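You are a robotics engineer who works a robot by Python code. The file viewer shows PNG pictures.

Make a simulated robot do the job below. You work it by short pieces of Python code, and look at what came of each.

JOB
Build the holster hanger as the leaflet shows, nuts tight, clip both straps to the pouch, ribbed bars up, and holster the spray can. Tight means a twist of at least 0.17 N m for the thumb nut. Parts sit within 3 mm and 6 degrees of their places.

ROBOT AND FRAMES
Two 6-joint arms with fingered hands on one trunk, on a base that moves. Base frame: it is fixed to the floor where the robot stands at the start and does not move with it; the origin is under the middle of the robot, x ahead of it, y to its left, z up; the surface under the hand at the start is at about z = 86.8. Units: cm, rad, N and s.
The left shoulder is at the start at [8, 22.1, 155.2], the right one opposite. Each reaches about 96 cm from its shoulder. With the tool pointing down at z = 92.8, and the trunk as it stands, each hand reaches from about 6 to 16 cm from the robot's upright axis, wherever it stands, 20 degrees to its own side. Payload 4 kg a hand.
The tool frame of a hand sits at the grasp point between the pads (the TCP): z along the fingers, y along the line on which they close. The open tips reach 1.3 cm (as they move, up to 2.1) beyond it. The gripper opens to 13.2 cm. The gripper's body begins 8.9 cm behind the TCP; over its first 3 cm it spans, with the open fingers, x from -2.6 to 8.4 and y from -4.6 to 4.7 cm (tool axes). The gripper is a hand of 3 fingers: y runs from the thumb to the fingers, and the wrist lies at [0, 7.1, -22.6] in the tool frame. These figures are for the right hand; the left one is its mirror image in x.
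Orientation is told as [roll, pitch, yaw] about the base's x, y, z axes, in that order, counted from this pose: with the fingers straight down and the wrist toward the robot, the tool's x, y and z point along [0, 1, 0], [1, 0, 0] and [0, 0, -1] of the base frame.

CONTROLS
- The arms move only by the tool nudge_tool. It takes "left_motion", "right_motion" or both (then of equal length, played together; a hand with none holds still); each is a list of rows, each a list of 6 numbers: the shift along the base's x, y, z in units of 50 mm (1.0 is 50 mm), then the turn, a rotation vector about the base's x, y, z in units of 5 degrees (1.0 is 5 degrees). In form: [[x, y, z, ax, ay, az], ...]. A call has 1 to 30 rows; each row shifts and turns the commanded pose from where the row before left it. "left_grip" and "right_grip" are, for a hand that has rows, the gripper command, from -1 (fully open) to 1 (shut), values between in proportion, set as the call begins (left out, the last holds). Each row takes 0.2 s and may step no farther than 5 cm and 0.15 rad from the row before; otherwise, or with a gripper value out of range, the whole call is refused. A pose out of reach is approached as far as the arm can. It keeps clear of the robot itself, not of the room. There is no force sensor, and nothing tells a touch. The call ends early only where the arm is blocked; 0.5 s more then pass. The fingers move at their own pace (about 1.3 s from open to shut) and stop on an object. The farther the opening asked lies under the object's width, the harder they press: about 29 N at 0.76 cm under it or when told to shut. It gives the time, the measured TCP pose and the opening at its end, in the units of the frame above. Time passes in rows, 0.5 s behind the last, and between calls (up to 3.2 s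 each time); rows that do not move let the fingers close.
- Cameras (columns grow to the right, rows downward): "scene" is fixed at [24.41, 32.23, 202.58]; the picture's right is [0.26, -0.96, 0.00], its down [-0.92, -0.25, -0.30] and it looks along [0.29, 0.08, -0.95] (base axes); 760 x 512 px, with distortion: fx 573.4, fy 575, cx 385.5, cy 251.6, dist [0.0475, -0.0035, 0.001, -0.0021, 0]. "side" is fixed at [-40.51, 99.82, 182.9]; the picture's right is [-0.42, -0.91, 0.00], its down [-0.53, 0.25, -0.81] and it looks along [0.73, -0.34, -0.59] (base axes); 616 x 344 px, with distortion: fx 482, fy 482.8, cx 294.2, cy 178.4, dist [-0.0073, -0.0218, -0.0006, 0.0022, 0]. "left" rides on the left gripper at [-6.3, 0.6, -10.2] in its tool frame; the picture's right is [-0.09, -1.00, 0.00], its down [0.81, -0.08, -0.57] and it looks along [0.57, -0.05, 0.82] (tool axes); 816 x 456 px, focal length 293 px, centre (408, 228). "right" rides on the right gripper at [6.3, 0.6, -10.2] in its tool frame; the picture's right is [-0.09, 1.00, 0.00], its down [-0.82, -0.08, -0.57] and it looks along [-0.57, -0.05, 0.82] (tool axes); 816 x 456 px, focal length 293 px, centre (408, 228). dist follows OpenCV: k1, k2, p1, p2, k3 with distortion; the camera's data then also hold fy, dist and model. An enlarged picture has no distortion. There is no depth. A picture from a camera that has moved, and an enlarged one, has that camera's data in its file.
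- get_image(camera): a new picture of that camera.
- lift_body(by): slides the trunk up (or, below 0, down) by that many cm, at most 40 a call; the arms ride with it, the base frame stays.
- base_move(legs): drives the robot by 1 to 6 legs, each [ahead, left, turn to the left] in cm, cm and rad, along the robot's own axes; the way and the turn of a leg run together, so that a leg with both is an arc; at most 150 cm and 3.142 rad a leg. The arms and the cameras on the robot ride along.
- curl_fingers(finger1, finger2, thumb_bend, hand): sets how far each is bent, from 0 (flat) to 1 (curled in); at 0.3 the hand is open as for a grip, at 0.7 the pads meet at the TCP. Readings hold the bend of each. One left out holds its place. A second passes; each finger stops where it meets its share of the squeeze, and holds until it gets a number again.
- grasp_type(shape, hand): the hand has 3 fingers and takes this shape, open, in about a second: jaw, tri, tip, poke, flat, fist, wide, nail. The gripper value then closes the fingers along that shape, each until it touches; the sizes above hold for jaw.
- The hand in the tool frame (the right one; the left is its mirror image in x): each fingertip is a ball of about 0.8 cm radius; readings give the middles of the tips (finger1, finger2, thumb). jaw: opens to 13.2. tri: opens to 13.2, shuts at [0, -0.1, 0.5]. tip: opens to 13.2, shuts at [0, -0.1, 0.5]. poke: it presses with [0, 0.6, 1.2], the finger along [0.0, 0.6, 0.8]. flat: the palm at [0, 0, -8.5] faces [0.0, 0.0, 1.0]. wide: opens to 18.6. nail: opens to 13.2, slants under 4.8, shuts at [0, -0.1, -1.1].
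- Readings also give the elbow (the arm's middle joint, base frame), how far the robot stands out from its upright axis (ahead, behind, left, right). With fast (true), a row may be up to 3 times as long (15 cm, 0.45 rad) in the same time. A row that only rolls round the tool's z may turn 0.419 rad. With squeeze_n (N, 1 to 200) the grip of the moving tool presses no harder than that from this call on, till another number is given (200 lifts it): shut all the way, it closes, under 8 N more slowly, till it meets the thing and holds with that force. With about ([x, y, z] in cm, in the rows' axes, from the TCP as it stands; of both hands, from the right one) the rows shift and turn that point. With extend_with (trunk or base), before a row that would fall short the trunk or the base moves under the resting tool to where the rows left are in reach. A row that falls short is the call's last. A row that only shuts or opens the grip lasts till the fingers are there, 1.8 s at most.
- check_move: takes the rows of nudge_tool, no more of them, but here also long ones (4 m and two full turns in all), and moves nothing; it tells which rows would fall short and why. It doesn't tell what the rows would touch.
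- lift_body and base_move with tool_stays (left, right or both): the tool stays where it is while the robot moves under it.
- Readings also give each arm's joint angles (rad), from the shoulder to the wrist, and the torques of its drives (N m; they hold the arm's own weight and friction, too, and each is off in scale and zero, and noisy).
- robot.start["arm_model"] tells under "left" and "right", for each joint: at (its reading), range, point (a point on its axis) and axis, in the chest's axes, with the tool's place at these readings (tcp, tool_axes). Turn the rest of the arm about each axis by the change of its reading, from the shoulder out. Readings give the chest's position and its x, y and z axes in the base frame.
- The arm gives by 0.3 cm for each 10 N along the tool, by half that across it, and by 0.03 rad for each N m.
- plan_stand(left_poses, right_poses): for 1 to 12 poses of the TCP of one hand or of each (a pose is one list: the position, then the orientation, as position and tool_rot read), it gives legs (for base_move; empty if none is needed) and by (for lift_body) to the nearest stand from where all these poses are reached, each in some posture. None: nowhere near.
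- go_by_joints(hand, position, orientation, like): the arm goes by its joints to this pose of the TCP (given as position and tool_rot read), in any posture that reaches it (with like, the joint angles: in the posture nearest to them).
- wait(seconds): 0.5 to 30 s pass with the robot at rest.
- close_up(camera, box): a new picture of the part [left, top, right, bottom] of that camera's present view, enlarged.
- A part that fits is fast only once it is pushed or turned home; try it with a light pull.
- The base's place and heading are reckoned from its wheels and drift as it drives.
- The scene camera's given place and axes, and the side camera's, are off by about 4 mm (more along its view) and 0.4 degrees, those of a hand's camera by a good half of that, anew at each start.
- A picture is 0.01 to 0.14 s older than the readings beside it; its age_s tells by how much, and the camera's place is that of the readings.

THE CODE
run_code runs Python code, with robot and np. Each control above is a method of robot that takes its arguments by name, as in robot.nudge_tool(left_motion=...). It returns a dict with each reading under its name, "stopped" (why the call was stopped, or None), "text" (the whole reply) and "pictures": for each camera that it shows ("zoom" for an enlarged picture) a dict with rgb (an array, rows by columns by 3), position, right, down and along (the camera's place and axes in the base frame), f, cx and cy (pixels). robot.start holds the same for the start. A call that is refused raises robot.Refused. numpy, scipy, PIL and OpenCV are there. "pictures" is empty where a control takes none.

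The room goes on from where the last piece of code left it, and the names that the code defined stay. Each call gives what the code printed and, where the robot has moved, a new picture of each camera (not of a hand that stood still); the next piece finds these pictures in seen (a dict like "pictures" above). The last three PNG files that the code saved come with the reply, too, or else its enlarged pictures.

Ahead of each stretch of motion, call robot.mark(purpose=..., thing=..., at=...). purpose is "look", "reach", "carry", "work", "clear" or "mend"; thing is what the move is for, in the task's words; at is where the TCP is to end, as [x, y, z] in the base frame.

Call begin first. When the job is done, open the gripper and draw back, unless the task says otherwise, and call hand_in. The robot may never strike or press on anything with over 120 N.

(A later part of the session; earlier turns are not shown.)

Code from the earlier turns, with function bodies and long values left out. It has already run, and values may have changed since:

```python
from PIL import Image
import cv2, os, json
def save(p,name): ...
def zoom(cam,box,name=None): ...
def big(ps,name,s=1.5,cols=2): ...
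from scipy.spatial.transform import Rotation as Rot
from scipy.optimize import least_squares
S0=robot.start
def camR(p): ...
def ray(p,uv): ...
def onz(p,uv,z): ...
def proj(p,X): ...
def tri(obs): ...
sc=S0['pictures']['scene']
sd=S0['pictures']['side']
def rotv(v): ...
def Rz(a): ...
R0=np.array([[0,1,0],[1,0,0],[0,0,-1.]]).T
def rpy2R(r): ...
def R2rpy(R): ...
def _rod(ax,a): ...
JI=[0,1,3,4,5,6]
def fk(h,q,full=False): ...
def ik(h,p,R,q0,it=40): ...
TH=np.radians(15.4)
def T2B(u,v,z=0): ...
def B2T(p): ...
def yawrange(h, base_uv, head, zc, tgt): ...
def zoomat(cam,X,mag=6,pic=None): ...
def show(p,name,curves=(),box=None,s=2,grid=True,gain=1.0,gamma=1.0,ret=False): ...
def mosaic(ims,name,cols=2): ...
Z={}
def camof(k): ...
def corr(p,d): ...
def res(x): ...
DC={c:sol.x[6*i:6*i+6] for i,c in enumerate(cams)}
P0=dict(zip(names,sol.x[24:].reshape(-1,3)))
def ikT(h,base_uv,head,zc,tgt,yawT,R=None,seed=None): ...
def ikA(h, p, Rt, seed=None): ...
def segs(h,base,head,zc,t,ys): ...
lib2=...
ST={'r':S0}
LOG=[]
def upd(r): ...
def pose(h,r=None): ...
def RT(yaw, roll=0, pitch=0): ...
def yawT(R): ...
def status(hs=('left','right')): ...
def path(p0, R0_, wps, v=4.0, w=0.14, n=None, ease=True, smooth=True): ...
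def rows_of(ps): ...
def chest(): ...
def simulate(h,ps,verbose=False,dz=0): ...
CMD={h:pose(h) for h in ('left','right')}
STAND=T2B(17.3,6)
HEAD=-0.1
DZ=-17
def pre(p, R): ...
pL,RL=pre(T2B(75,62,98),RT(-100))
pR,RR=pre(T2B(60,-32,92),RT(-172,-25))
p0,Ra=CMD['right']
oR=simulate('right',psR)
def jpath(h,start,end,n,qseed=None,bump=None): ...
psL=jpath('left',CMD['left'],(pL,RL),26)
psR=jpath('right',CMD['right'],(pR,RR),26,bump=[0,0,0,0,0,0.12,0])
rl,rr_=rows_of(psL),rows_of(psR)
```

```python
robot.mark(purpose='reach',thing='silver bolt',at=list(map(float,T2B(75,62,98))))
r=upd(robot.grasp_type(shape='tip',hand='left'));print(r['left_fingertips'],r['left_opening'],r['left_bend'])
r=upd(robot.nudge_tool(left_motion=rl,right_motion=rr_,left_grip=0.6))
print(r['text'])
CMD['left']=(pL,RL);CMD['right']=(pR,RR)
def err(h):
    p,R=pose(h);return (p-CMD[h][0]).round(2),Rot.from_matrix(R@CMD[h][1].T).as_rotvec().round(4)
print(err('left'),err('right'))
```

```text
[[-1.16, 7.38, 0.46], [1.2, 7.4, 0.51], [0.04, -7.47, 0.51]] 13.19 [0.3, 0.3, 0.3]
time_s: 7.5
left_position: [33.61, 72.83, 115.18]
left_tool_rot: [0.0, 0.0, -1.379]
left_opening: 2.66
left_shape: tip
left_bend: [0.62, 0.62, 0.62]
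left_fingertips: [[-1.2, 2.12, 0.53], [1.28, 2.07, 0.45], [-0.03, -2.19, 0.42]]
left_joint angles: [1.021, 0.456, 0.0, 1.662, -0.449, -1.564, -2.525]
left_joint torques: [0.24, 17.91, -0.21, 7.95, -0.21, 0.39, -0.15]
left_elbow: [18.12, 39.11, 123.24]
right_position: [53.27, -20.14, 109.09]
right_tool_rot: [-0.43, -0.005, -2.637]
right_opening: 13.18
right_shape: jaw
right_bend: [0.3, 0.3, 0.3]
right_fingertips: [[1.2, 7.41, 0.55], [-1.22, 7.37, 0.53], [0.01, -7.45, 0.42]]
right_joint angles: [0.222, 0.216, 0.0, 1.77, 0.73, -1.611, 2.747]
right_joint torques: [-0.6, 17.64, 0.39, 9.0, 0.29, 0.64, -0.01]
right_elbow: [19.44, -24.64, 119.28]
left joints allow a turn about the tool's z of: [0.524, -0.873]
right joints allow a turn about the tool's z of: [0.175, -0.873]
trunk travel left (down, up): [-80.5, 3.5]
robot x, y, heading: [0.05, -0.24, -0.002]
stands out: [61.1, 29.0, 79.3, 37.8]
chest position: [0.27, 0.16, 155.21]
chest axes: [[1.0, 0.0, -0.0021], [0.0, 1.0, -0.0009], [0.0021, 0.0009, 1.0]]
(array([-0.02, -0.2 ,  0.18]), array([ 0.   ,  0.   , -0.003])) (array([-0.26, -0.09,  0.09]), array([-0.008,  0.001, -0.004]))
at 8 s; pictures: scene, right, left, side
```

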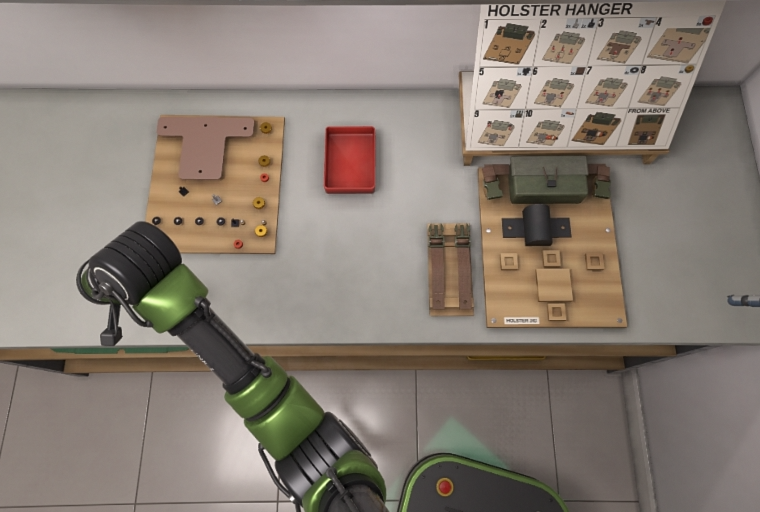

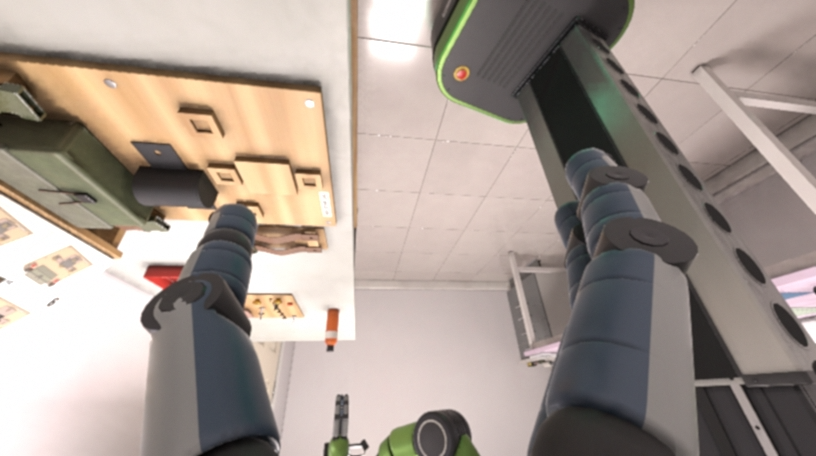

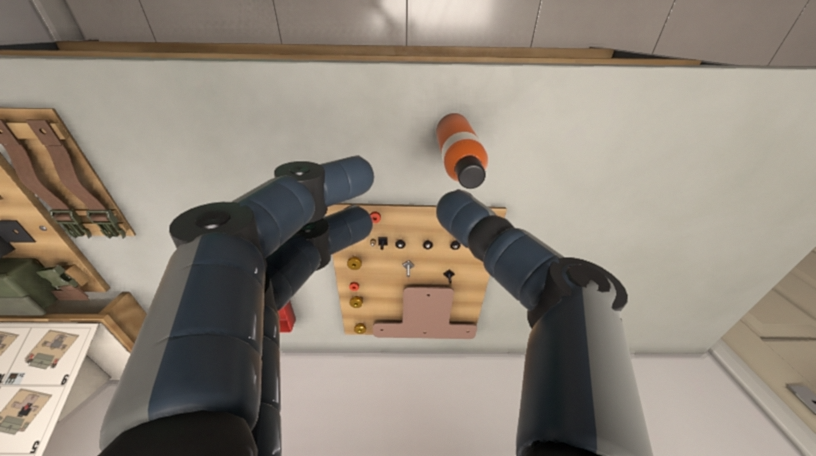

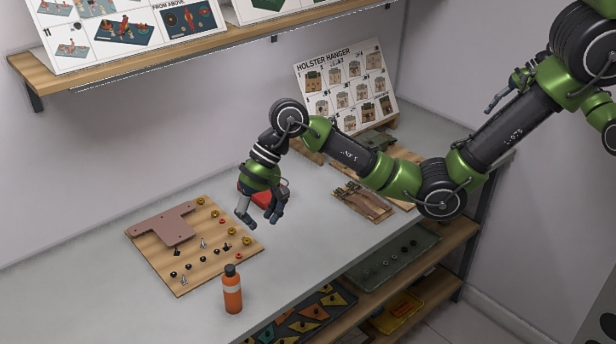

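```python
Z['sc_j2']=zoomat('scene',T2B(61,-9,88),pic=sc);Z['sc_j3']=zoomat('scene',T2B(78,-9,89),mag=5,pic=sc)
Z['sc_s']=zoomat('scene',T2B(65,11,88),mag=5,pic=sc);Z['sc_can']=zoomat('scene',T2B(56.5,66.5,92),pic=sc)
Z['sd_j3']=zoomat('side',T2B(78,-9,89),mag=5,pic=sd);Z['sd_can']=zoomat('side',T2B(56.5,66.5,93),mag=5,pic=sd)
Z['l1a']=zoom('left',[270,120,540,272]);Z['l1b']=zoom('left',[320,195,520,345]);Z['r1a']=zoom('right',[130,80,350,230]);Z['r1b']=zoom('right',[0,70,200,260]);Z['l1c']=zoom('left',[0,100,160,330])
show(Z['sc_j3'],'a.png',gamma=0.75);show(Z['l1a'],'b.png',gamma=0.7)
mosaic([show(zoom('scene',[520,103,585,153]),None,s=1),show(Z['sd_j3'],None,s=1.3,gamma=0.7),show(Z['r1a'],None,s=1),show(Z['l1c'],None,s=1)],'c.png')
```

```text
at 8 s; pictures: a.png, b.png, c.png
```

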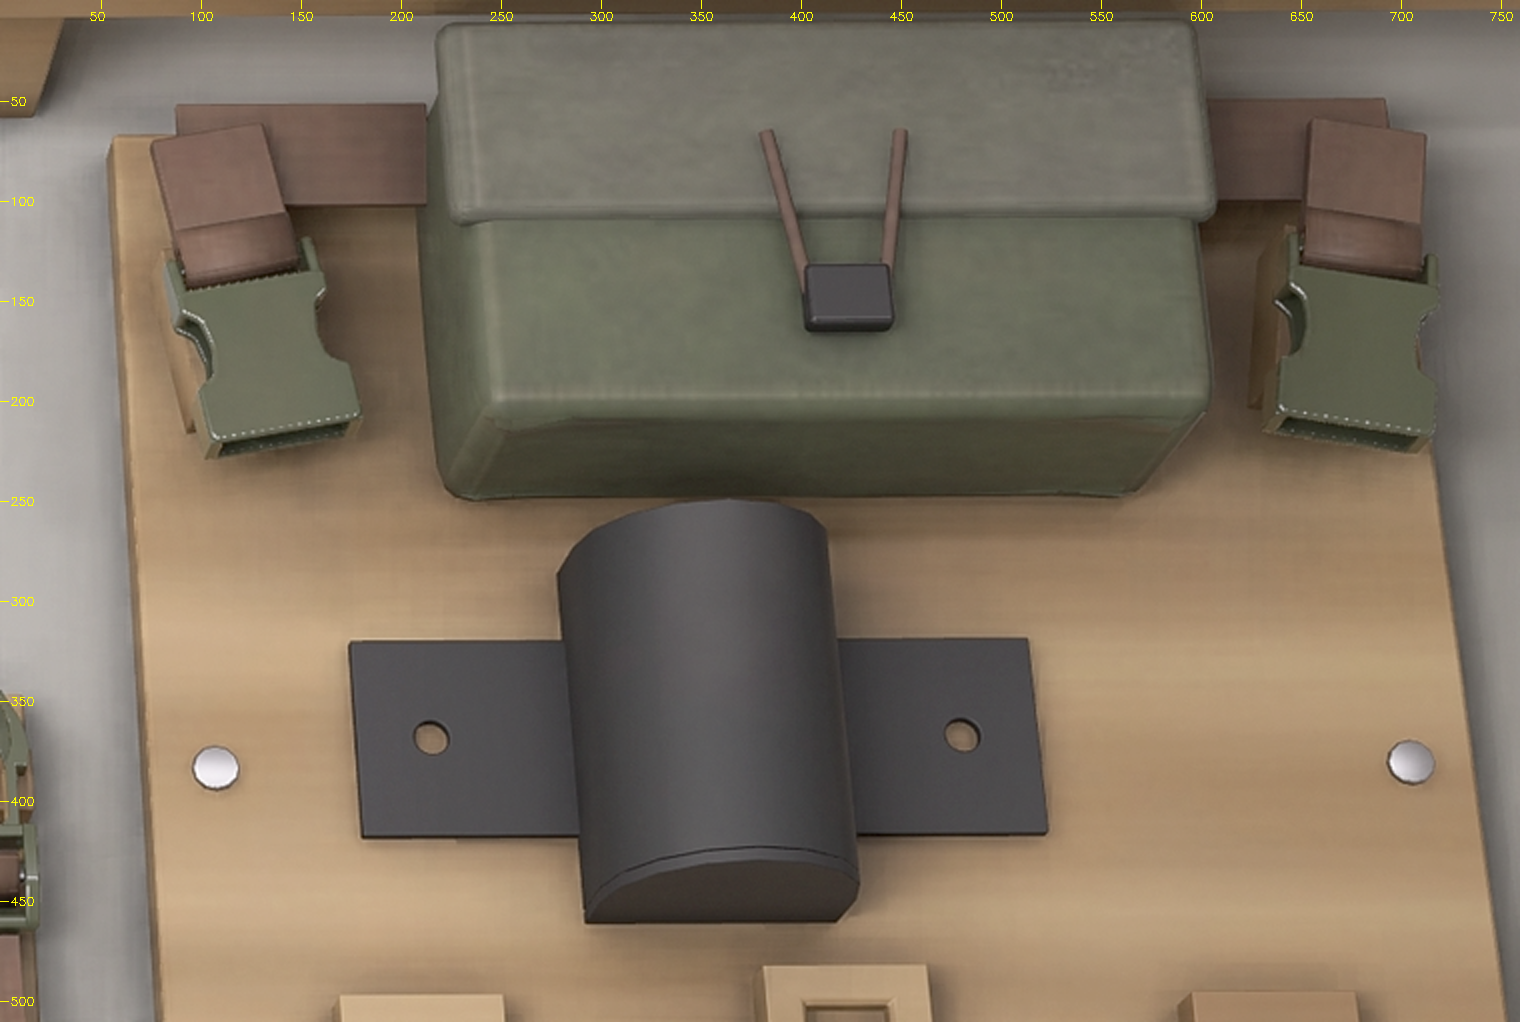

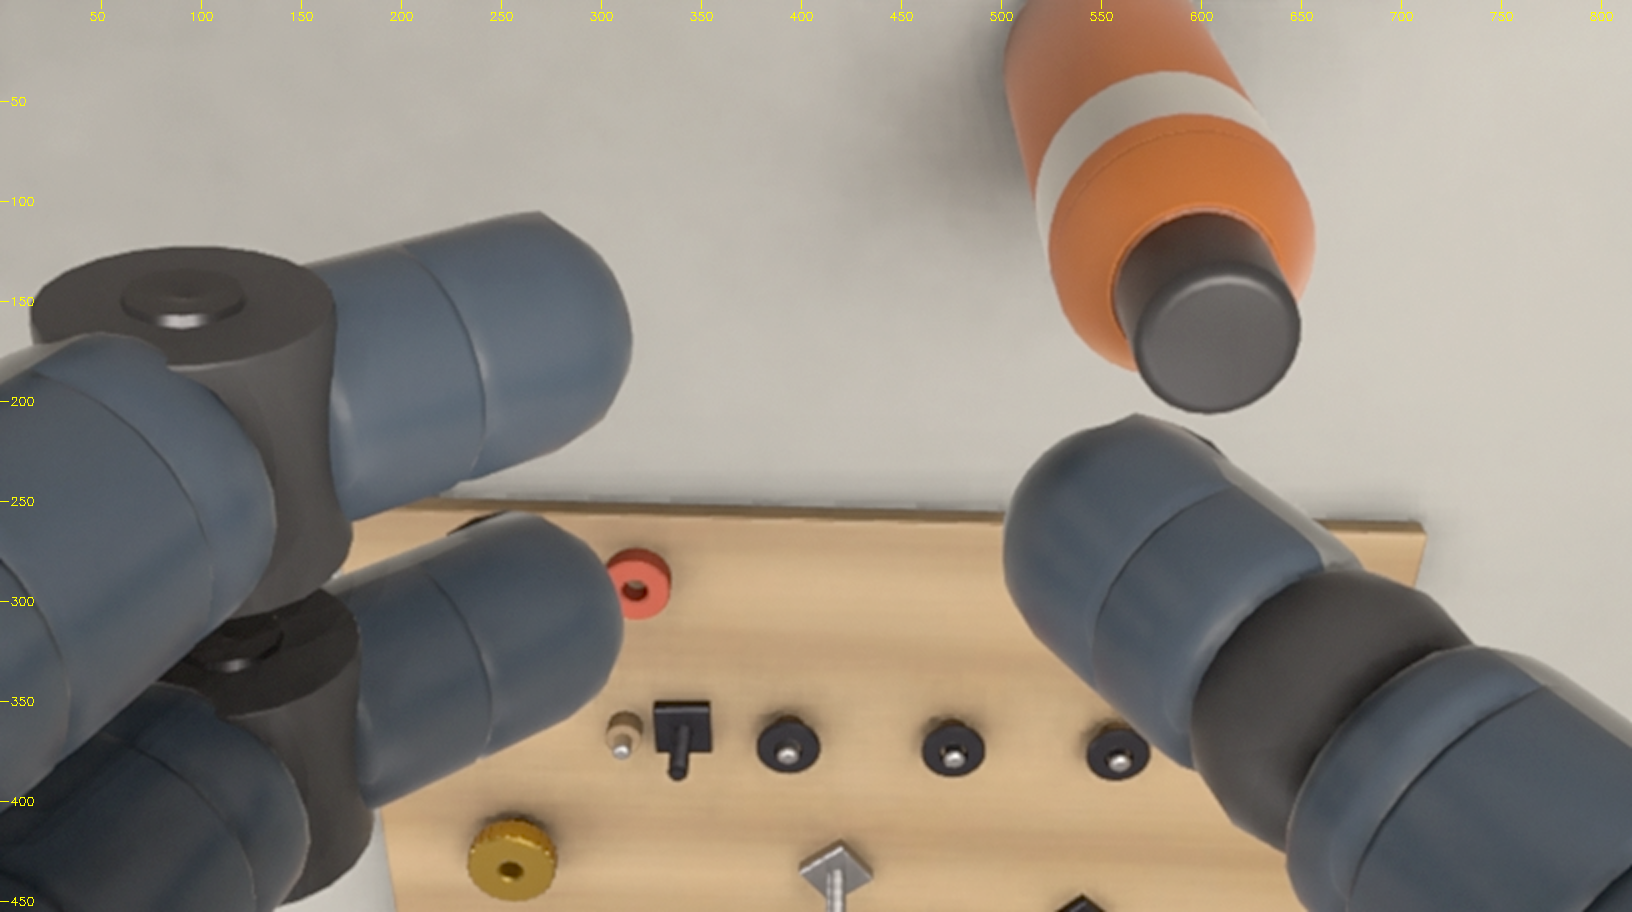

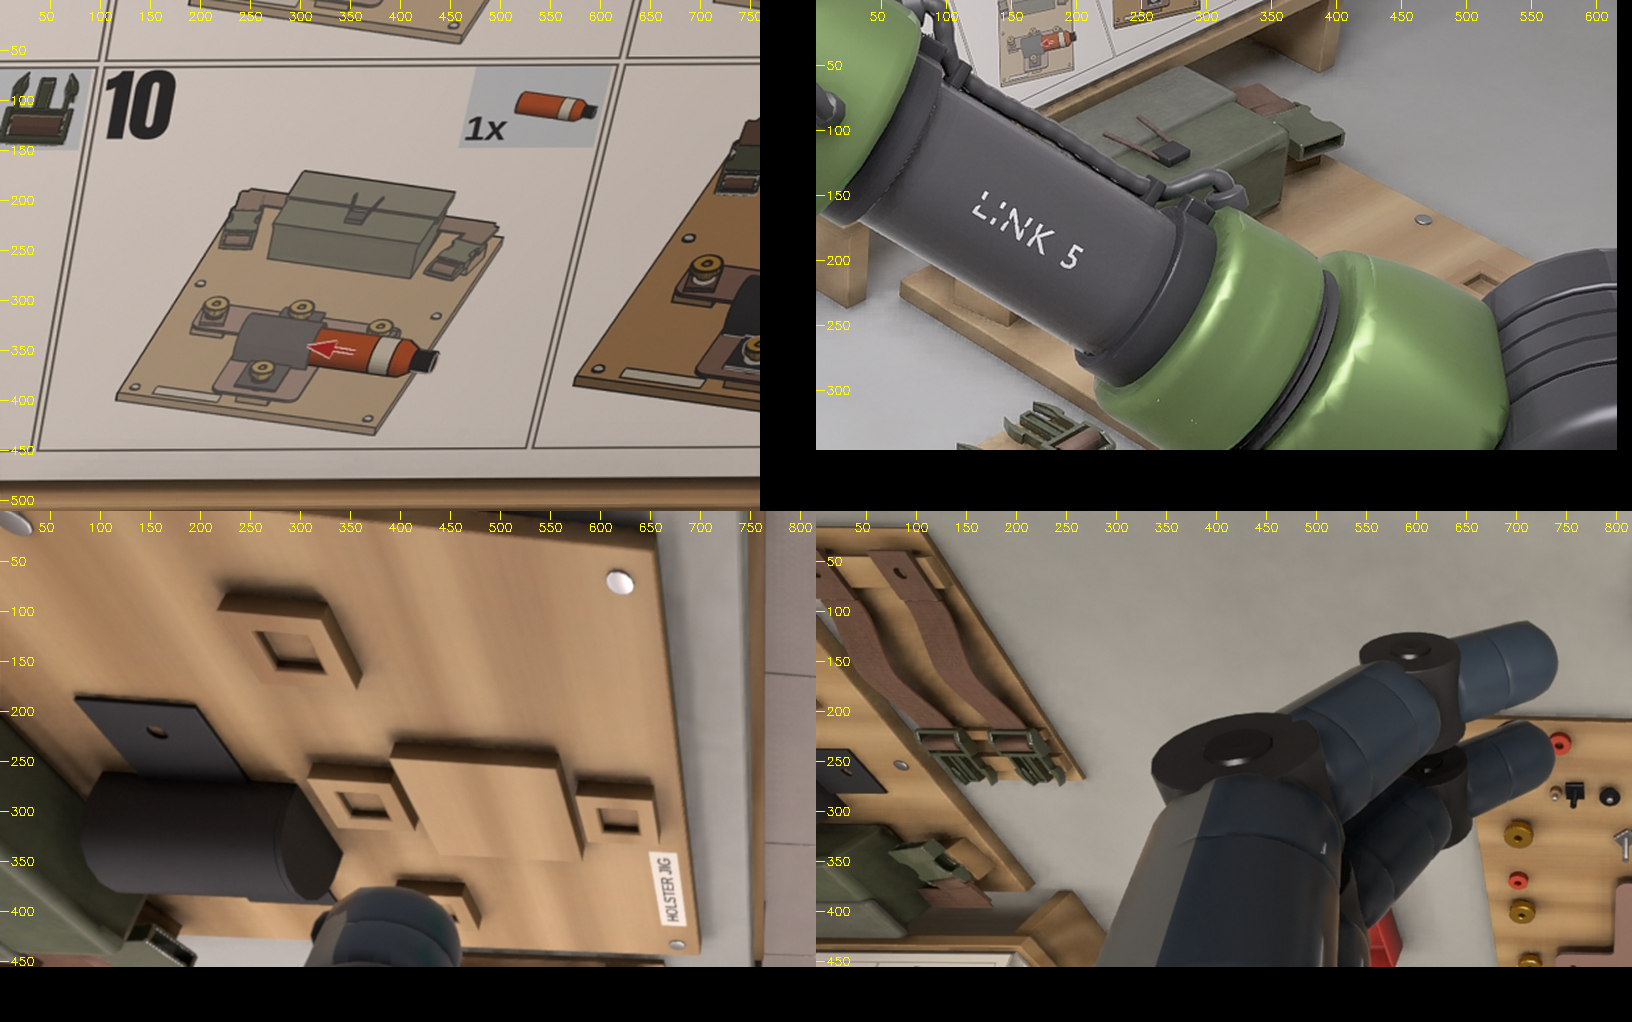

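```python
p,R=pose('left')
a=zoomat('side',p+[0,0,3],pic=sd);b=zoom('right',[310,385,390,456]);c=zoom('left',[130,120,430,330]);d=zoom('left',[400,160,680,340])
tips=(np.array(ST['r']['left_fingertips'])@R.T+p)
mosaic([show(corr(a,DC['side']),None,[tips[0],tips[1],tips[2]],s=2,box=(130,0,530,346),gamma=.7),show(b,None,s=1),show(c,None,[tips[0],tips[1],tips[2]],s=1,gamma=.7),show(d,None,[tips[0],tips[1],tips[2]],s=1,gamma=.7)],'a.png')
for cam in('left','right'):
    pc=seen[cam];p,R=pose(cam);print(cam,R.T@(pc['position']-p),(R.T@camR(pc)).T)
```

```text
left [ -6.368   0.74  -10.13 ] [[-0.091 -0.996 -0.001]
 [ 0.816 -0.074 -0.574]
 [ 0.571 -0.053  0.819]]
right [  6.389   0.51  -10.32 ] [[-0.09   0.996 -0.001]
 [-0.814 -0.075 -0.576]
 [-0.574 -0.051  0.817]]
at 8 s; pictures: a.png
```

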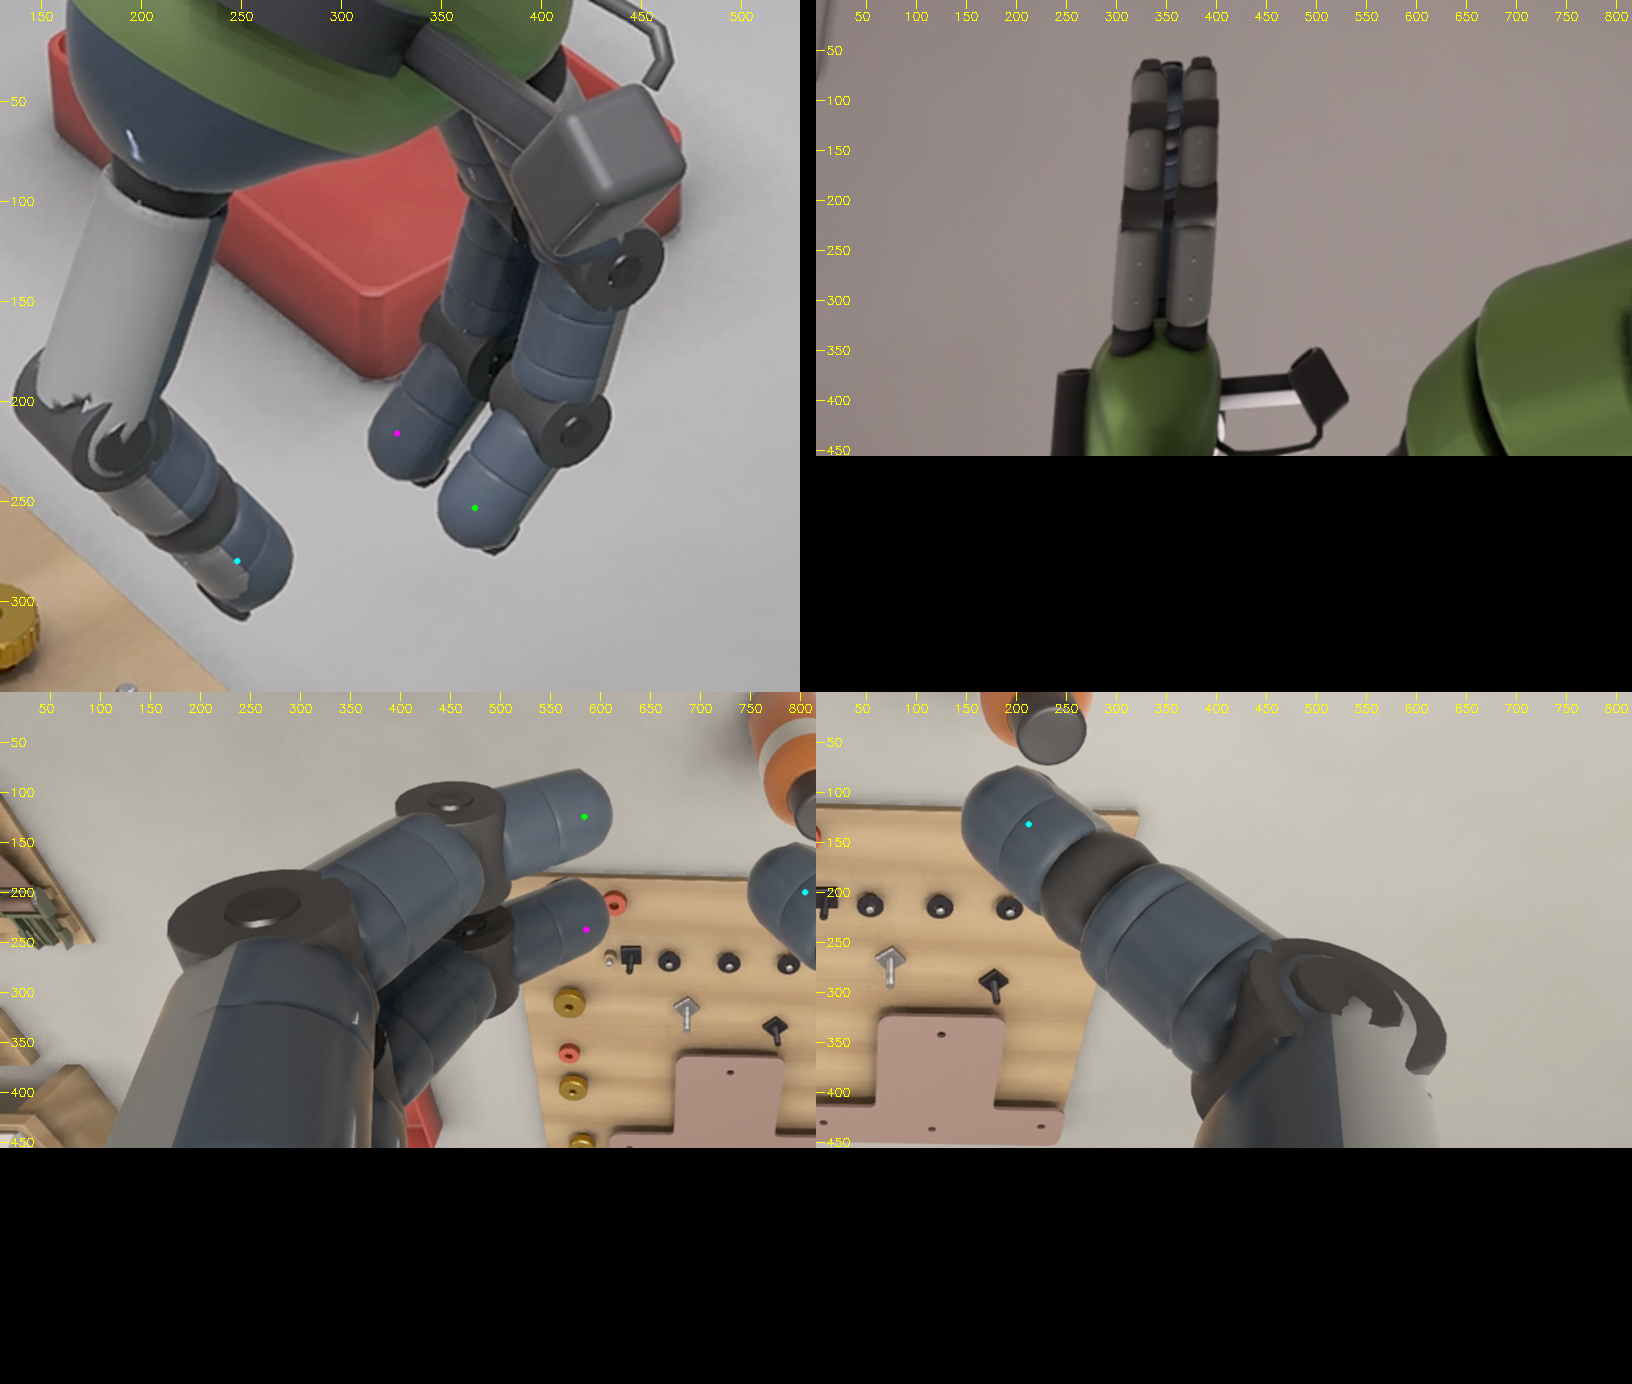

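```python
CT={}
for h in('left','right'):
    pc=S0['pictures'][h];p,R=pose(h,S0);CT[h]=(R.T@(pc['position']-p),Rot.from_matrix(R.T@camR(pc)).as_matrix());print(h,CT[h][0],CT[h][1].T.ravel())
def toolof(h,pc):
    R=Rot.from_matrix(camR(pc)).as_matrix()@CT[h][1].T;return np.array(pc['position'])-R@CT[h][0],R
for h in('left','right'):
    p,R=toolof(h,seen[h]);print(h,p-CMD[h][0],Rot.from_matrix(R@CMD[h][1].T).as_rotvec())
PIC={'l1':seen['left'],'r1':seen['right'],'sc1':seen['scene'],'sd1':seen['side']}
d=Rz(0.051)@(STAND-[0.05,-0.24,0])
r=upd(robot.base_move(legs=[[float(d[0]),float(d[1]),-0.098]]));status()
PIC['l2']=r['pictures']['left'];PIC['r2']=r['pictures']['right']
Z['l2a']=zoom('left',[270,60,560,240]);Z['r2a']=zoom('right',[300,80,560,230])
print(r['pictures']['scene']['position'],r['pictures']['scene']['along'])
```

```text
left [ -6.43    0.573 -10.108] [-0.093 -0.996 -0.001  0.816 -0.076 -0.573  0.57  -0.054  0.82 ]
right [  6.37    0.613 -10.114] [-0.093  0.996 -0.001 -0.815 -0.077 -0.575 -0.572 -0.053  0.818]
left [ 0.085 -0.365  0.21 ] [ 0.    -0.001 -0.005]
right [-0.146 -0.127  0.289] [-0.006  0.002 -0.001]
left T [ 74.332  62.297 115.03 ] yaw -99.91 z [-0.002 -0.001 -1.   ] open 2.66 q [1.021, 0.457, 0.0, 1.662, -0.449, -1.564, -2.527] elb [ 48.  36. 123.]
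right T [ 59.662 -31.443 109.07 ] yaw -171.93 z [-0.065  0.412 -0.909] open 13.18 q [0.22, 0.218, 0.0, 1.77, 0.728, -1.611, 2.747] elb [ 26. -24. 119.]
t 9.6 chest [15.1, 10.73, 155.21] base [14.4, 10.78, -0.097]
Traceback (most recent call last):
  File "code19", line 12, in <module>
    PIC['l2']=r['pictures']['left'];PIC['r2']=r['pictures']['right']
              ~~~~~~~~~~~~~^^^^^^^^
KeyError: 'left'
at 10 s; pictures: scene, right, left, side
```

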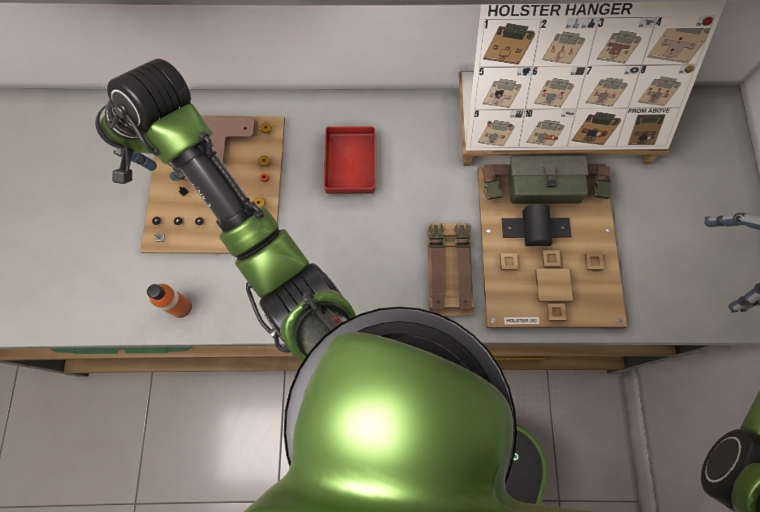

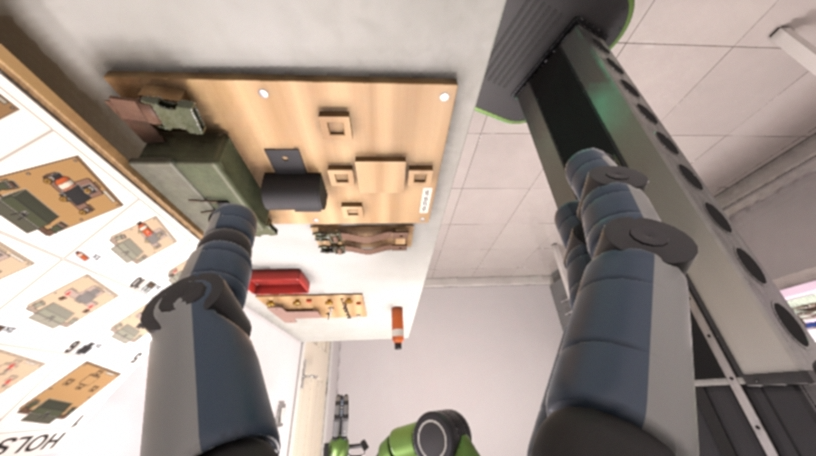

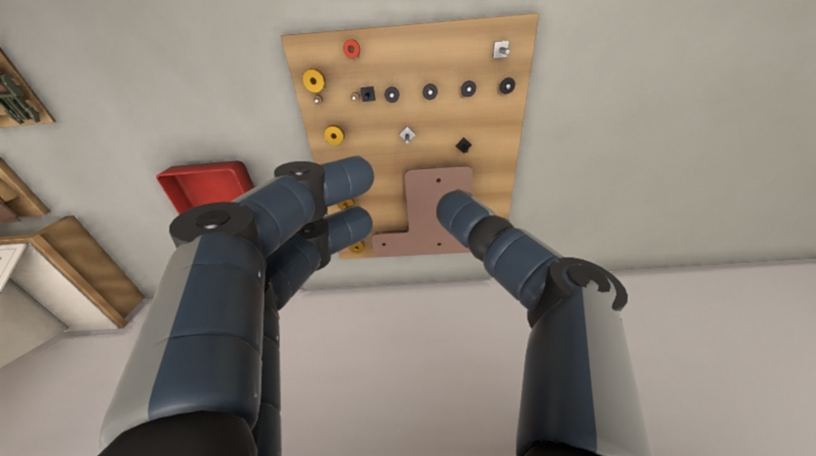

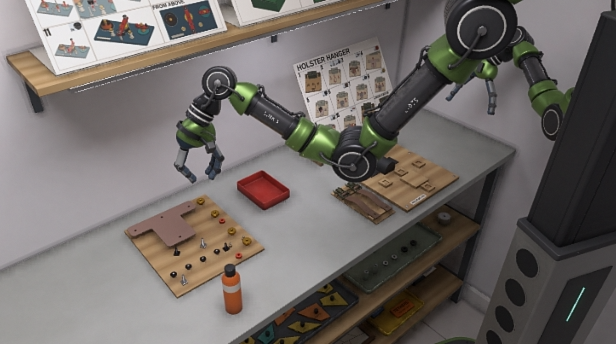

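```python
PIC['l2']=seen['left'];PIC['r2']=seen['right']
Z['l2a']=zoom('left',[280,25,540,170]);Z['l2b']=zoom('left',[310,130,520,262]);Z['r2a']=zoom('right',[250,80,460,230]);Z['r2b']=zoom('right',[100,80,300,200])
print(seen['scene']['position'],seen['scene']['along'])
for h in('left','right'):
    p,R=pose(h);pc=seen[h];print(h,R.T@(pc['position']-p))
r=upd(robot.lift_body(by=-17));status()
```

```text
[ 24.41  32.23 202.58] [ 0.288  0.079 -0.954]
left [ -6.361   0.657 -10.127]
right [  6.39    0.462 -10.111]
left T [74.15  62.389 98.19 ] yaw -99.91 z [-0.    -0.001 -1.   ] open 2.66 q [1.021, 0.457, 0.0, 1.658, -0.449, -1.562, -2.524] elb [ 48.  36. 107.]
right T [ 59.353 -31.399  92.1  ] yaw -171.93 z [-0.063  0.412 -0.909] open 13.18 q [0.22, 0.216, 0.0, 1.766, 0.728, -1.607, 2.745] elb [ 26. -24. 103.]
t 12.3 chest [14.8, 10.59, 138.29] base [14.39, 10.77, -0.097]
at 12 s; pictures: scene, right, left, side, 071_zoom.png, 072_zoom.png, 073_zoom.png
```

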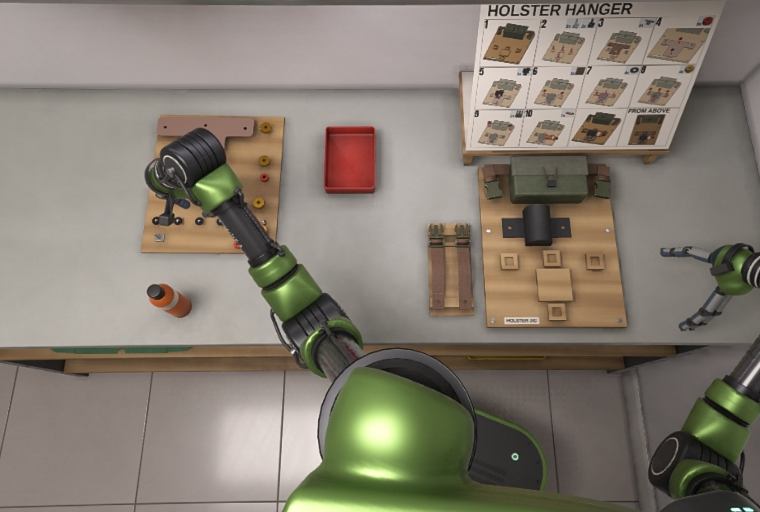

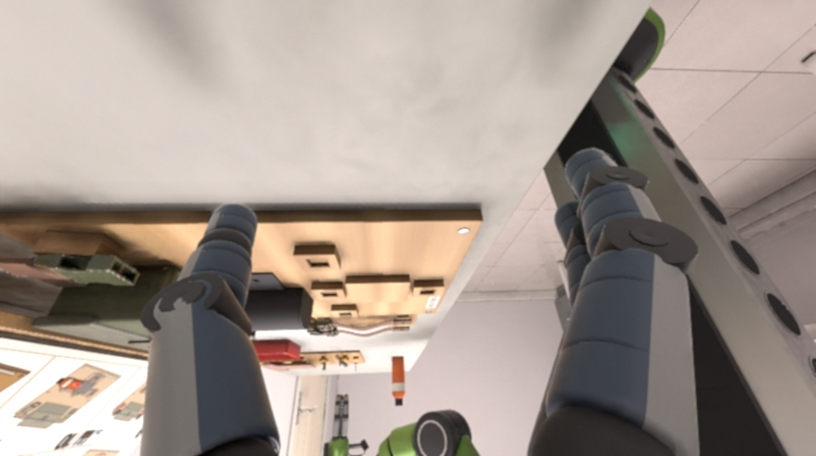

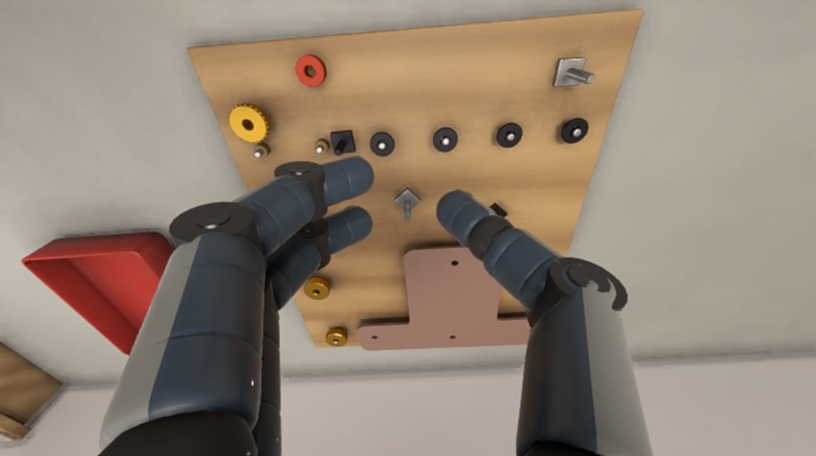

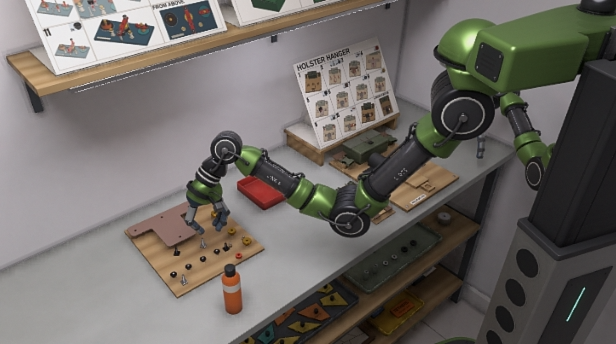

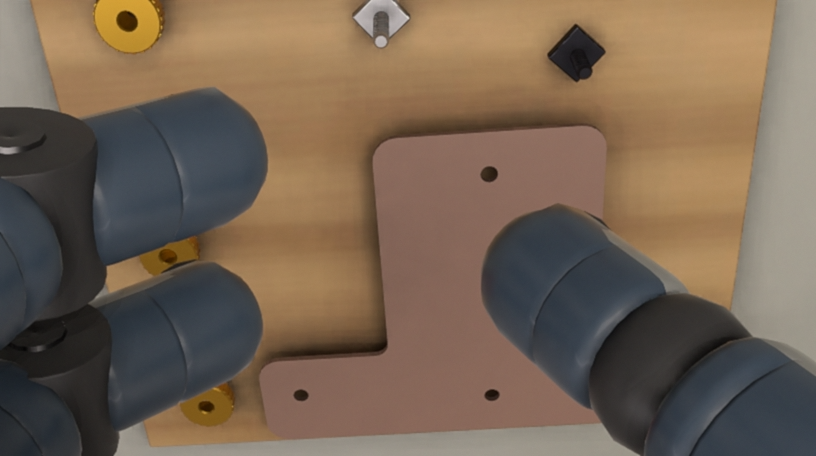

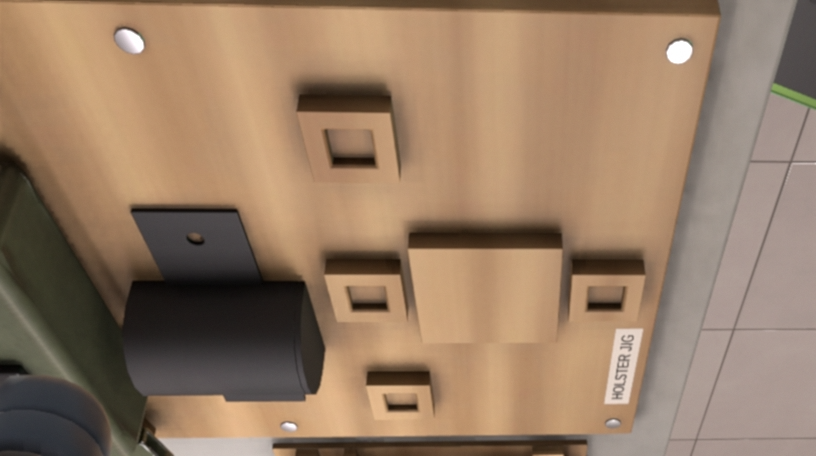

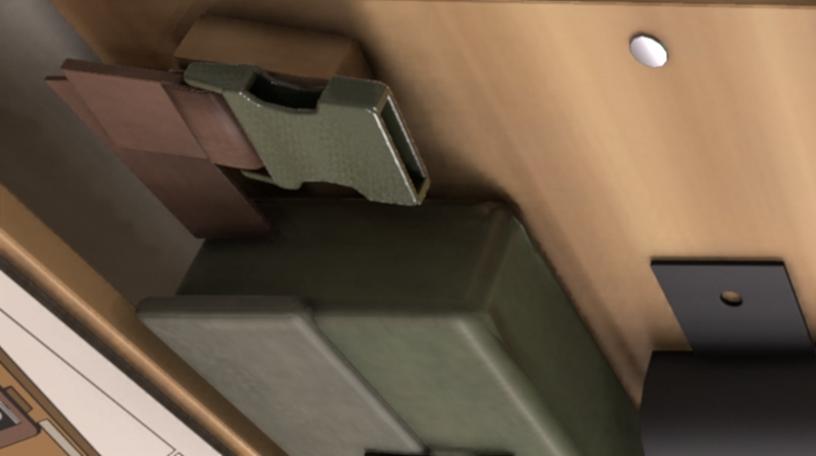

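```python
lib3=r'''
from scipy.ndimage import map_coordinates, gaussian_filter1d
RB=Rz(TH)
def setcam(p,pos,R):
    q=dict(p);q['position']=np.array(pos,float);q['right'],q['down'],q['along']=R.T;return q
def orth(R): return Rot.from_matrix(R).as_matrix()
def fixT(p,cam):  # fixed camera, corrected, in table axes
    q=corr(p,DC[cam]);return setcam(q,RB.T@q['position'],RB.T@orth(camR(q)))
def circ(c,r,R=np.eye(3),a0=0,a1=360,n=40):
    a=np.radians(np.linspace(a0,a1,n));return np.array(c)+(np.c_[np.cos(a),np.sin(a),0*a]*r)@R.T
def seg(a,b,n=12,m=0.1):
    s=np.linspace(m,1-m,n)[:,None];return np.array(a,float)*(1-s)+np.array(b,float)*s
def azto(cam,c,R=np.eye(3)):
    d=R.T@(cam['position']-c);return np.degrees(np.arctan2(d[1],d[0]))
def sil(cam,c,r,z0,z1,R=np.eye(3),n=10):
    d=R.T@(cam['position']-c);a=np.arctan2(d[1],d[0]);b=np.arccos(min(r/np.hypot(d[0],d[1]),1));o=[]
    for s in(1,-1):
        e=np.array([np.cos(a+s*b),np.sin(a+s*b),0])*r;o.append(np.array(c)+seg(e+[0,0,z0],e+[0,0,z1],n,0)@R.T)
    return o
def ball(cam,c,r,a0,a1,n=20):  # outline; angle 0 = picture right, 90 = picture down
    d=np.array(c)-cam['position'];D=np.linalg.norm(d);d/=D;e1=cam['right']-d*(cam['right']@d);e1/=np.linalg.norm(e1);e2=np.cross(d,e1)
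    return circ(c-d*r*r/D,r*np.sqrt(1-r*r/D/D),np.c_[e1,e2,d],a0,a1,n)
def rect(c,hu,hv,R=np.eye(3),n=10,m=0.12,sides='FBLR'):
    P=lambda a,b:np.array(c)+R@[a,b,0]
    e=dict(F=(P(-hu,-hv),P(-hu,hv)),B=(P(hu,-hv),P(hu,hv)),L=(P(-hu,hv),P(hu,hv)),R=(P(-hu,-hv),P(hu,-hv)))
    return [seg(*e[s],n,m) for s in sides]
def _im(p):
    if '_f' not in p: p['_f']=cv2.GaussianBlur((p['rgb']/255.)**0.7*255,(0,0),0.8)
    return p['_f']
def efit(views,model,x0,sig,ranges=(10,5,3,2.5),thr=1.5,verbose=True,extra=None,scale=0.6):
    x0=np.array(x0,float);sig=np.array(sig,float)*np.ones(len(x0));x=x0.copy()
    for rg in ranges:
        M=[]
        for k,v in enumerate(views):
            cam,cs=model(x,k);im=_im(v);H,W=im.shape[:2];U=[];N=[]
            for c in cs:
                uv=proj(cam,c);t=np.gradient(uv,axis=0);t/=np.linalg.norm(t,axis=1)[:,None]+1e-9;U.append(uv);N.append(np.c_[-t[:,1],t[:,0]])
            U=np.vstack(U);N=np.vstack(N);T=np.c_[N[:,1],-N[:,0]]
            s=np.arange(-rg-2,rg+2.01,0.5);pr=0
            for o in(-1.5,0,1.5):
                Q=U[:,None]+N[:,None]*s[None,:,None]+T[:,None]*o-0.5
                pr=pr+np.stack([map_coordinates(im[...,ch],[Q[...,1],Q[...,0]],order=1,mode='nearest') for ch in range(3)],-1)/3
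            g=np.linalg.norm(np.gradient(gaussian_filter1d(pr,1,axis=1),0.5,axis=1),axis=2)
            pk=np.zeros_like(g,bool);pk[:,1:-1]=(g[:,1:-1]>=g[:,:-2])&(g[:,1:-1]>g[:,2:]);pk[:,np.abs(s)>rg]=False
            sc_=np.where(pk,g**0.7*np.exp(-0.5*(s/rg)**2),0);j=np.clip(sc_.argmax(1),1,len(s)-2);i=np.arange(len(U))
            a,b,c=g[i,j-1],g[i,j],g[i,j+1];off=s[j]+0.25*(a-c)/np.minimum(a-2*b+c,-1e-6)
            ok=(sc_.max(1)>0)&(b>thr)&(U[:,0]>4)&(U[:,0]<W-4)&(U[:,1]>4)&(U[:,1]<H-4)
            if v.get('mask') is not None: ok&=~v['mask'][np.clip(U[:,1].astype(int),0,H-1),np.clip(U[:,0].astype(int),0,W-1)]
            M.append((ok,(U+N*off[:,None])[ok],N[ok],np.minimum(b[ok]/8,1)**0.5))
        sc0=max(scale,rg/5)
        def f(y):
            r=[]
            for k,(ok,E,N,w) in enumerate(M):
                cam,cs=model(x0+y*sig,k);d=((proj(cam,np.vstack(cs))[ok]-E)*N).sum(1)/sc0
                r.append(w*np.sign(d)*np.sqrt(np.log1p(d*d)))
            r.append(y*1.5)
            if extra: r.append(extra(x0+y*sig))
            return np.concatenate(r)
        so=least_squares(f,(x-x0)/sig,max_nfev=25,diff_step=None,jac=lambda y:_jac(f,y));x=x0+so.x*sig
    sd_=np.sqrt(np.diag(np.linalg.inv(so.jac.T@so.jac)))*sig
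    info=[]
    for k,(ok,E,N,w) in enumerate(M):
        cam,cs=model(x,k);d=((proj(cam,np.vstack(cs))[ok]-E)*N).sum(1);info.append('%d/%d med %.2f'%((np.abs(d)<1.2).sum(),len(ok),np.median(np.abs(d)) if len(d) else -1))
    if verbose: print('fit',info)
    return x,sd_
def _jac(f,y):
    f0=f(y);return np.array([(f(y+1e-4*np.eye(len(y))[i])-f0)/1e-4 for i in range(len(y))]).T
def ovl(views,model,x,s=1,gamma=0.75,box=None):
    o=[]
    for k,v in enumerate(views):
        cam,cs=model(x,k);b=box
        if box=='auto':
            uv=proj(cam,np.vstack(cs));b=(max(uv[:,0].min()-25,0),max(uv[:,1].min()-25,0),min(uv[:,0].max()+25,v['rgb'].shape[1]),min(uv[:,1].max()+25,v['rgb'].shape[0]))
        o.append(show(cam,None,cs,s=s,gamma=gamma,box=b,grid=False))
    return o
def blank(): Image.fromarray(np.zeros((8,8,3),np.uint8)).save('a.png')
'''
exec(lib3)
PIC['l3']=seen['left'];PIC['r3']=seen['right']
Z['l3t']=zoom('left',[310,140,510,252])
Z['l3a']=zoom('left',[210,35,480,186]);Z['l3b']=zoom('left',[400,30,670,181]);Z['l3c']=zoom('left',[290,215,560,366]);Z['r3a']=zoom('right',[270,215,490,338])
CT['left']=(np.array([-6.35,0.62,-10.16]),CT['left'][1]);CT['right']=(np.array([6.35,0.57,-10.17]),CT['right'][1])
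tips0=np.array([[-1.2,2.12,0.5],[1.2,2.12,0.5],[0,-2.16,0.44]])
def mtip(x,k):
    cam=setcam(Z['l3t'],CT['left'][0]+x[:3],CT['left'][1])
    return cam,[ball(cam,tips0[0]+[0,x[4],0],x[3],-45,65),ball(cam,tips0[1]+[0,x[4],0],x[3],-55,55),ball(cam,tips0[2]-[0,x[4],0],x[3],135,255)]
x,s=efit([Z['l3t']],mtip,[0,0,0,0.8,0],[.25,.25,.25,.05,.03],ranges=(25,15,8,4,3));print(x,s)
mosaic(ovl([Z['l3t']],mtip,x,s=1.6),'a.png')
print([l['left_fingertips'] for l in LOG])
```

```text
fit ['51/60 med 0.37']
[-0.154 -0.153 -0.397  0.818  0.056] [0.016 0.002 0.029 0.007 0.008]
[[[-1.16, 7.38, 0.46], [1.2, 7.4, 0.51], [0.04, -7.47, 0.51]], [[-1.2, 2.12, 0.53], [1.28, 2.07, 0.45], [-0.03, -2.19, 0.42]], [[-1.2, 2.12, 0.53], [1.28, 2.07, 0.45], [-0.03, -2.19, 0.42]], [[-1.2, 2.12, 0.53], [1.28, 2.07, 0.45], [-0.03, -2.19, 0.42]]]
at 12 s; pictures: a.png
```

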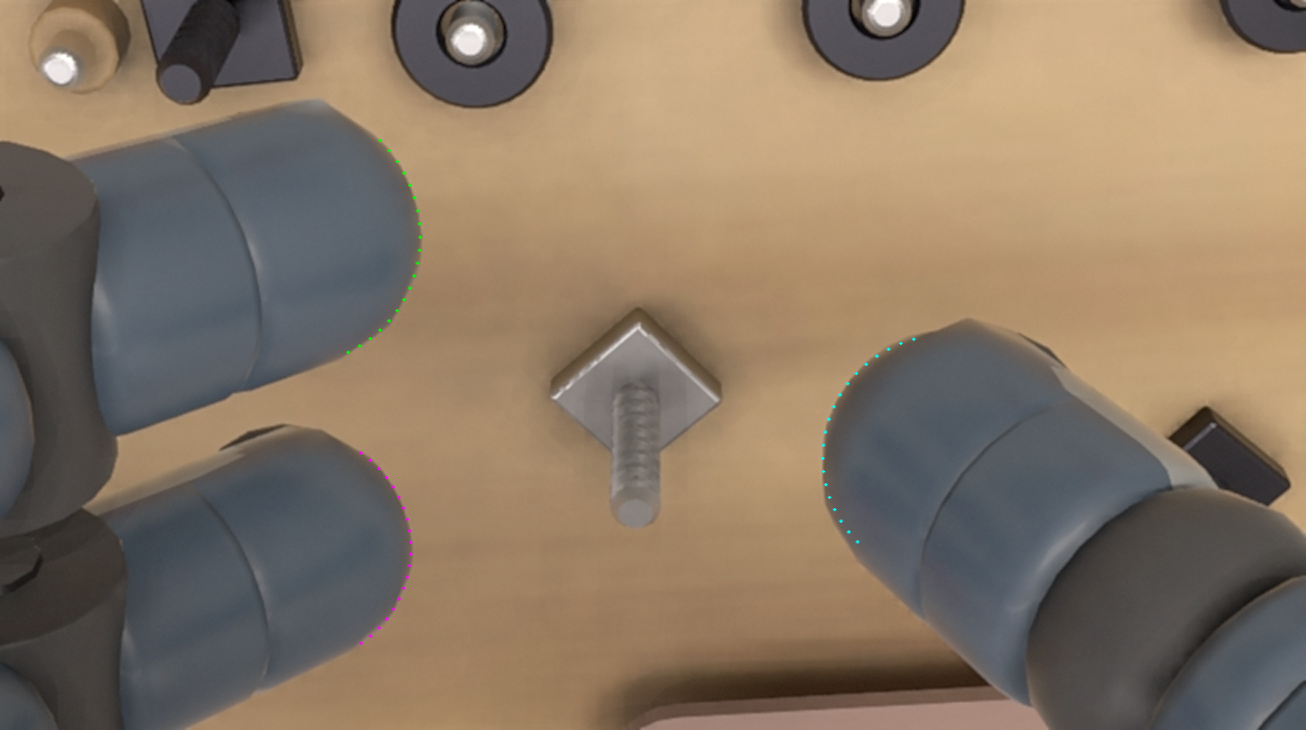

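```python
PT={n:B2T(P0[n]) for n in P0}
# odometry -> world (table axes): world = Rz(a)(odo_T - piv) + piv + d ; mount offsets in tool axes
CAL=dict(od=np.zeros(3),left=np.array([-0.05,-0.13,-0.2,0,0,0]),right=np.zeros(6))
PIV=np.array([17,6,0.])
def o2w(p,R,od=None):
    od=CAL['od'] if od is None else od;A=Rz(od[2]);return A@(RB.T@p-PIV)+PIV+[od[0],od[1],0],A@RB.T@R
def w2o(p,R):
    od=CAL['od'];A=Rz(od[2]);return RB@(A.T@(np.array(p)-PIV-[od[0],od[1],0])+PIV),RB@A.T@R
def handT(p,h,od=None,m=None):
    m=CAL[h] if m is None else m
    tp,tR=toolof(h,p);tp,tR=o2w(tp,tR,od)
    return setcam(p,tp+tR@(CT[h][0]+m[:3]),tR@rotv(m[3:])@CT[h][1])
ck=dict(sp1=(311.5,71),n1=(247.5,124.5),w4=(382.5,146),w3=(445.5,141),w2=(511.5,135),w1=(577.5,130.5),TF=(454.5,263.5),TM=(452.5,337),TR=(374.5,337))
ck2=dict(scFR=(463.5,231),fFR=(445,287),padFR=(410,282),padBR=(346,283),rFR=(337,253))
def f(x):
    a=proj(handT(PIC['l3'],'left',x),[PT[n] for n in ck])-np.array(list(ck.values()))
    b=proj(handT(PIC['r3'],'right',x),[PT['scFR']])-np.array([ck2['scFR']])
    return np.r_[a.ravel(),b.ravel()]
so=least_squares(f,np.zeros(3));print(so.x,so.fun);CAL['od']=so.x
DIM=dict(hh=0.45,hw=0.8,sr=0.3,tr=0.22,Ls=3.2,Lb=2.5,spR=0.9,spr=0.35,spH=0.8,nR=1.2,nr=0.36,nH=1.6,wR=0.9,wr=0.4,Tr=0.36,pk=1.69,pad=3.37)
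def m_bolt(cam,c,R,L,head=True):
    cs=sil(cam,c,DIM['sr'],1.1,L-0.15,R)+[circ(c+R@[0,0,L],DIM['tr'],R,n=20)]
    if head: cs+=rect(c+R@[0,0,DIM['hh']],DIM['hw'],DIM['hw'],R,n=8)
    return cs
def m_ring(top,ro,ri,R=np.eye(3)): return [circ(top,ro,R),circ(top,ri,R,n=24)]
for k in('l3a','l3b','l3c'):
    cam=handT(Z[k],'left')
    cs=[]
    for n in('sp1','sp2'): cs+=m_ring(PT[n],.9,.35)
    for n in('n1','n2','n3','n4'): cs+=m_ring(PT[n],1.2,.36)
    for n in('w1','w2','w3','w4'): cs+=m_ring(PT[n]-[0,0,.5],.9,.4)
    for n in('TL','TM','TR','TF'): cs+=[circ(PT[n],.36)]
    cs+=m_bolt(cam,PT['sA']-[0,0,3.2],Rz(0),3.2)+m_bolt(cam,PT['bB']-[0,0,2.5],Rz(0),2.5)
    show(cam,k+'.png',cs,s=1.5,gamma=.8,grid=False)
```

```text
[-0.067  0.259 -0.009] [-0.61   0.763  2.494  0.364 -0.132 -0.796  0.138 -0.371 -1.387  0.865 -1.921  0.641  0.462 -2.465  0.78  -2.032  1.305 -1.682  0.551 -0.186]
at 12 s; pictures: l3a.png, l3b.png, l3c.png
```

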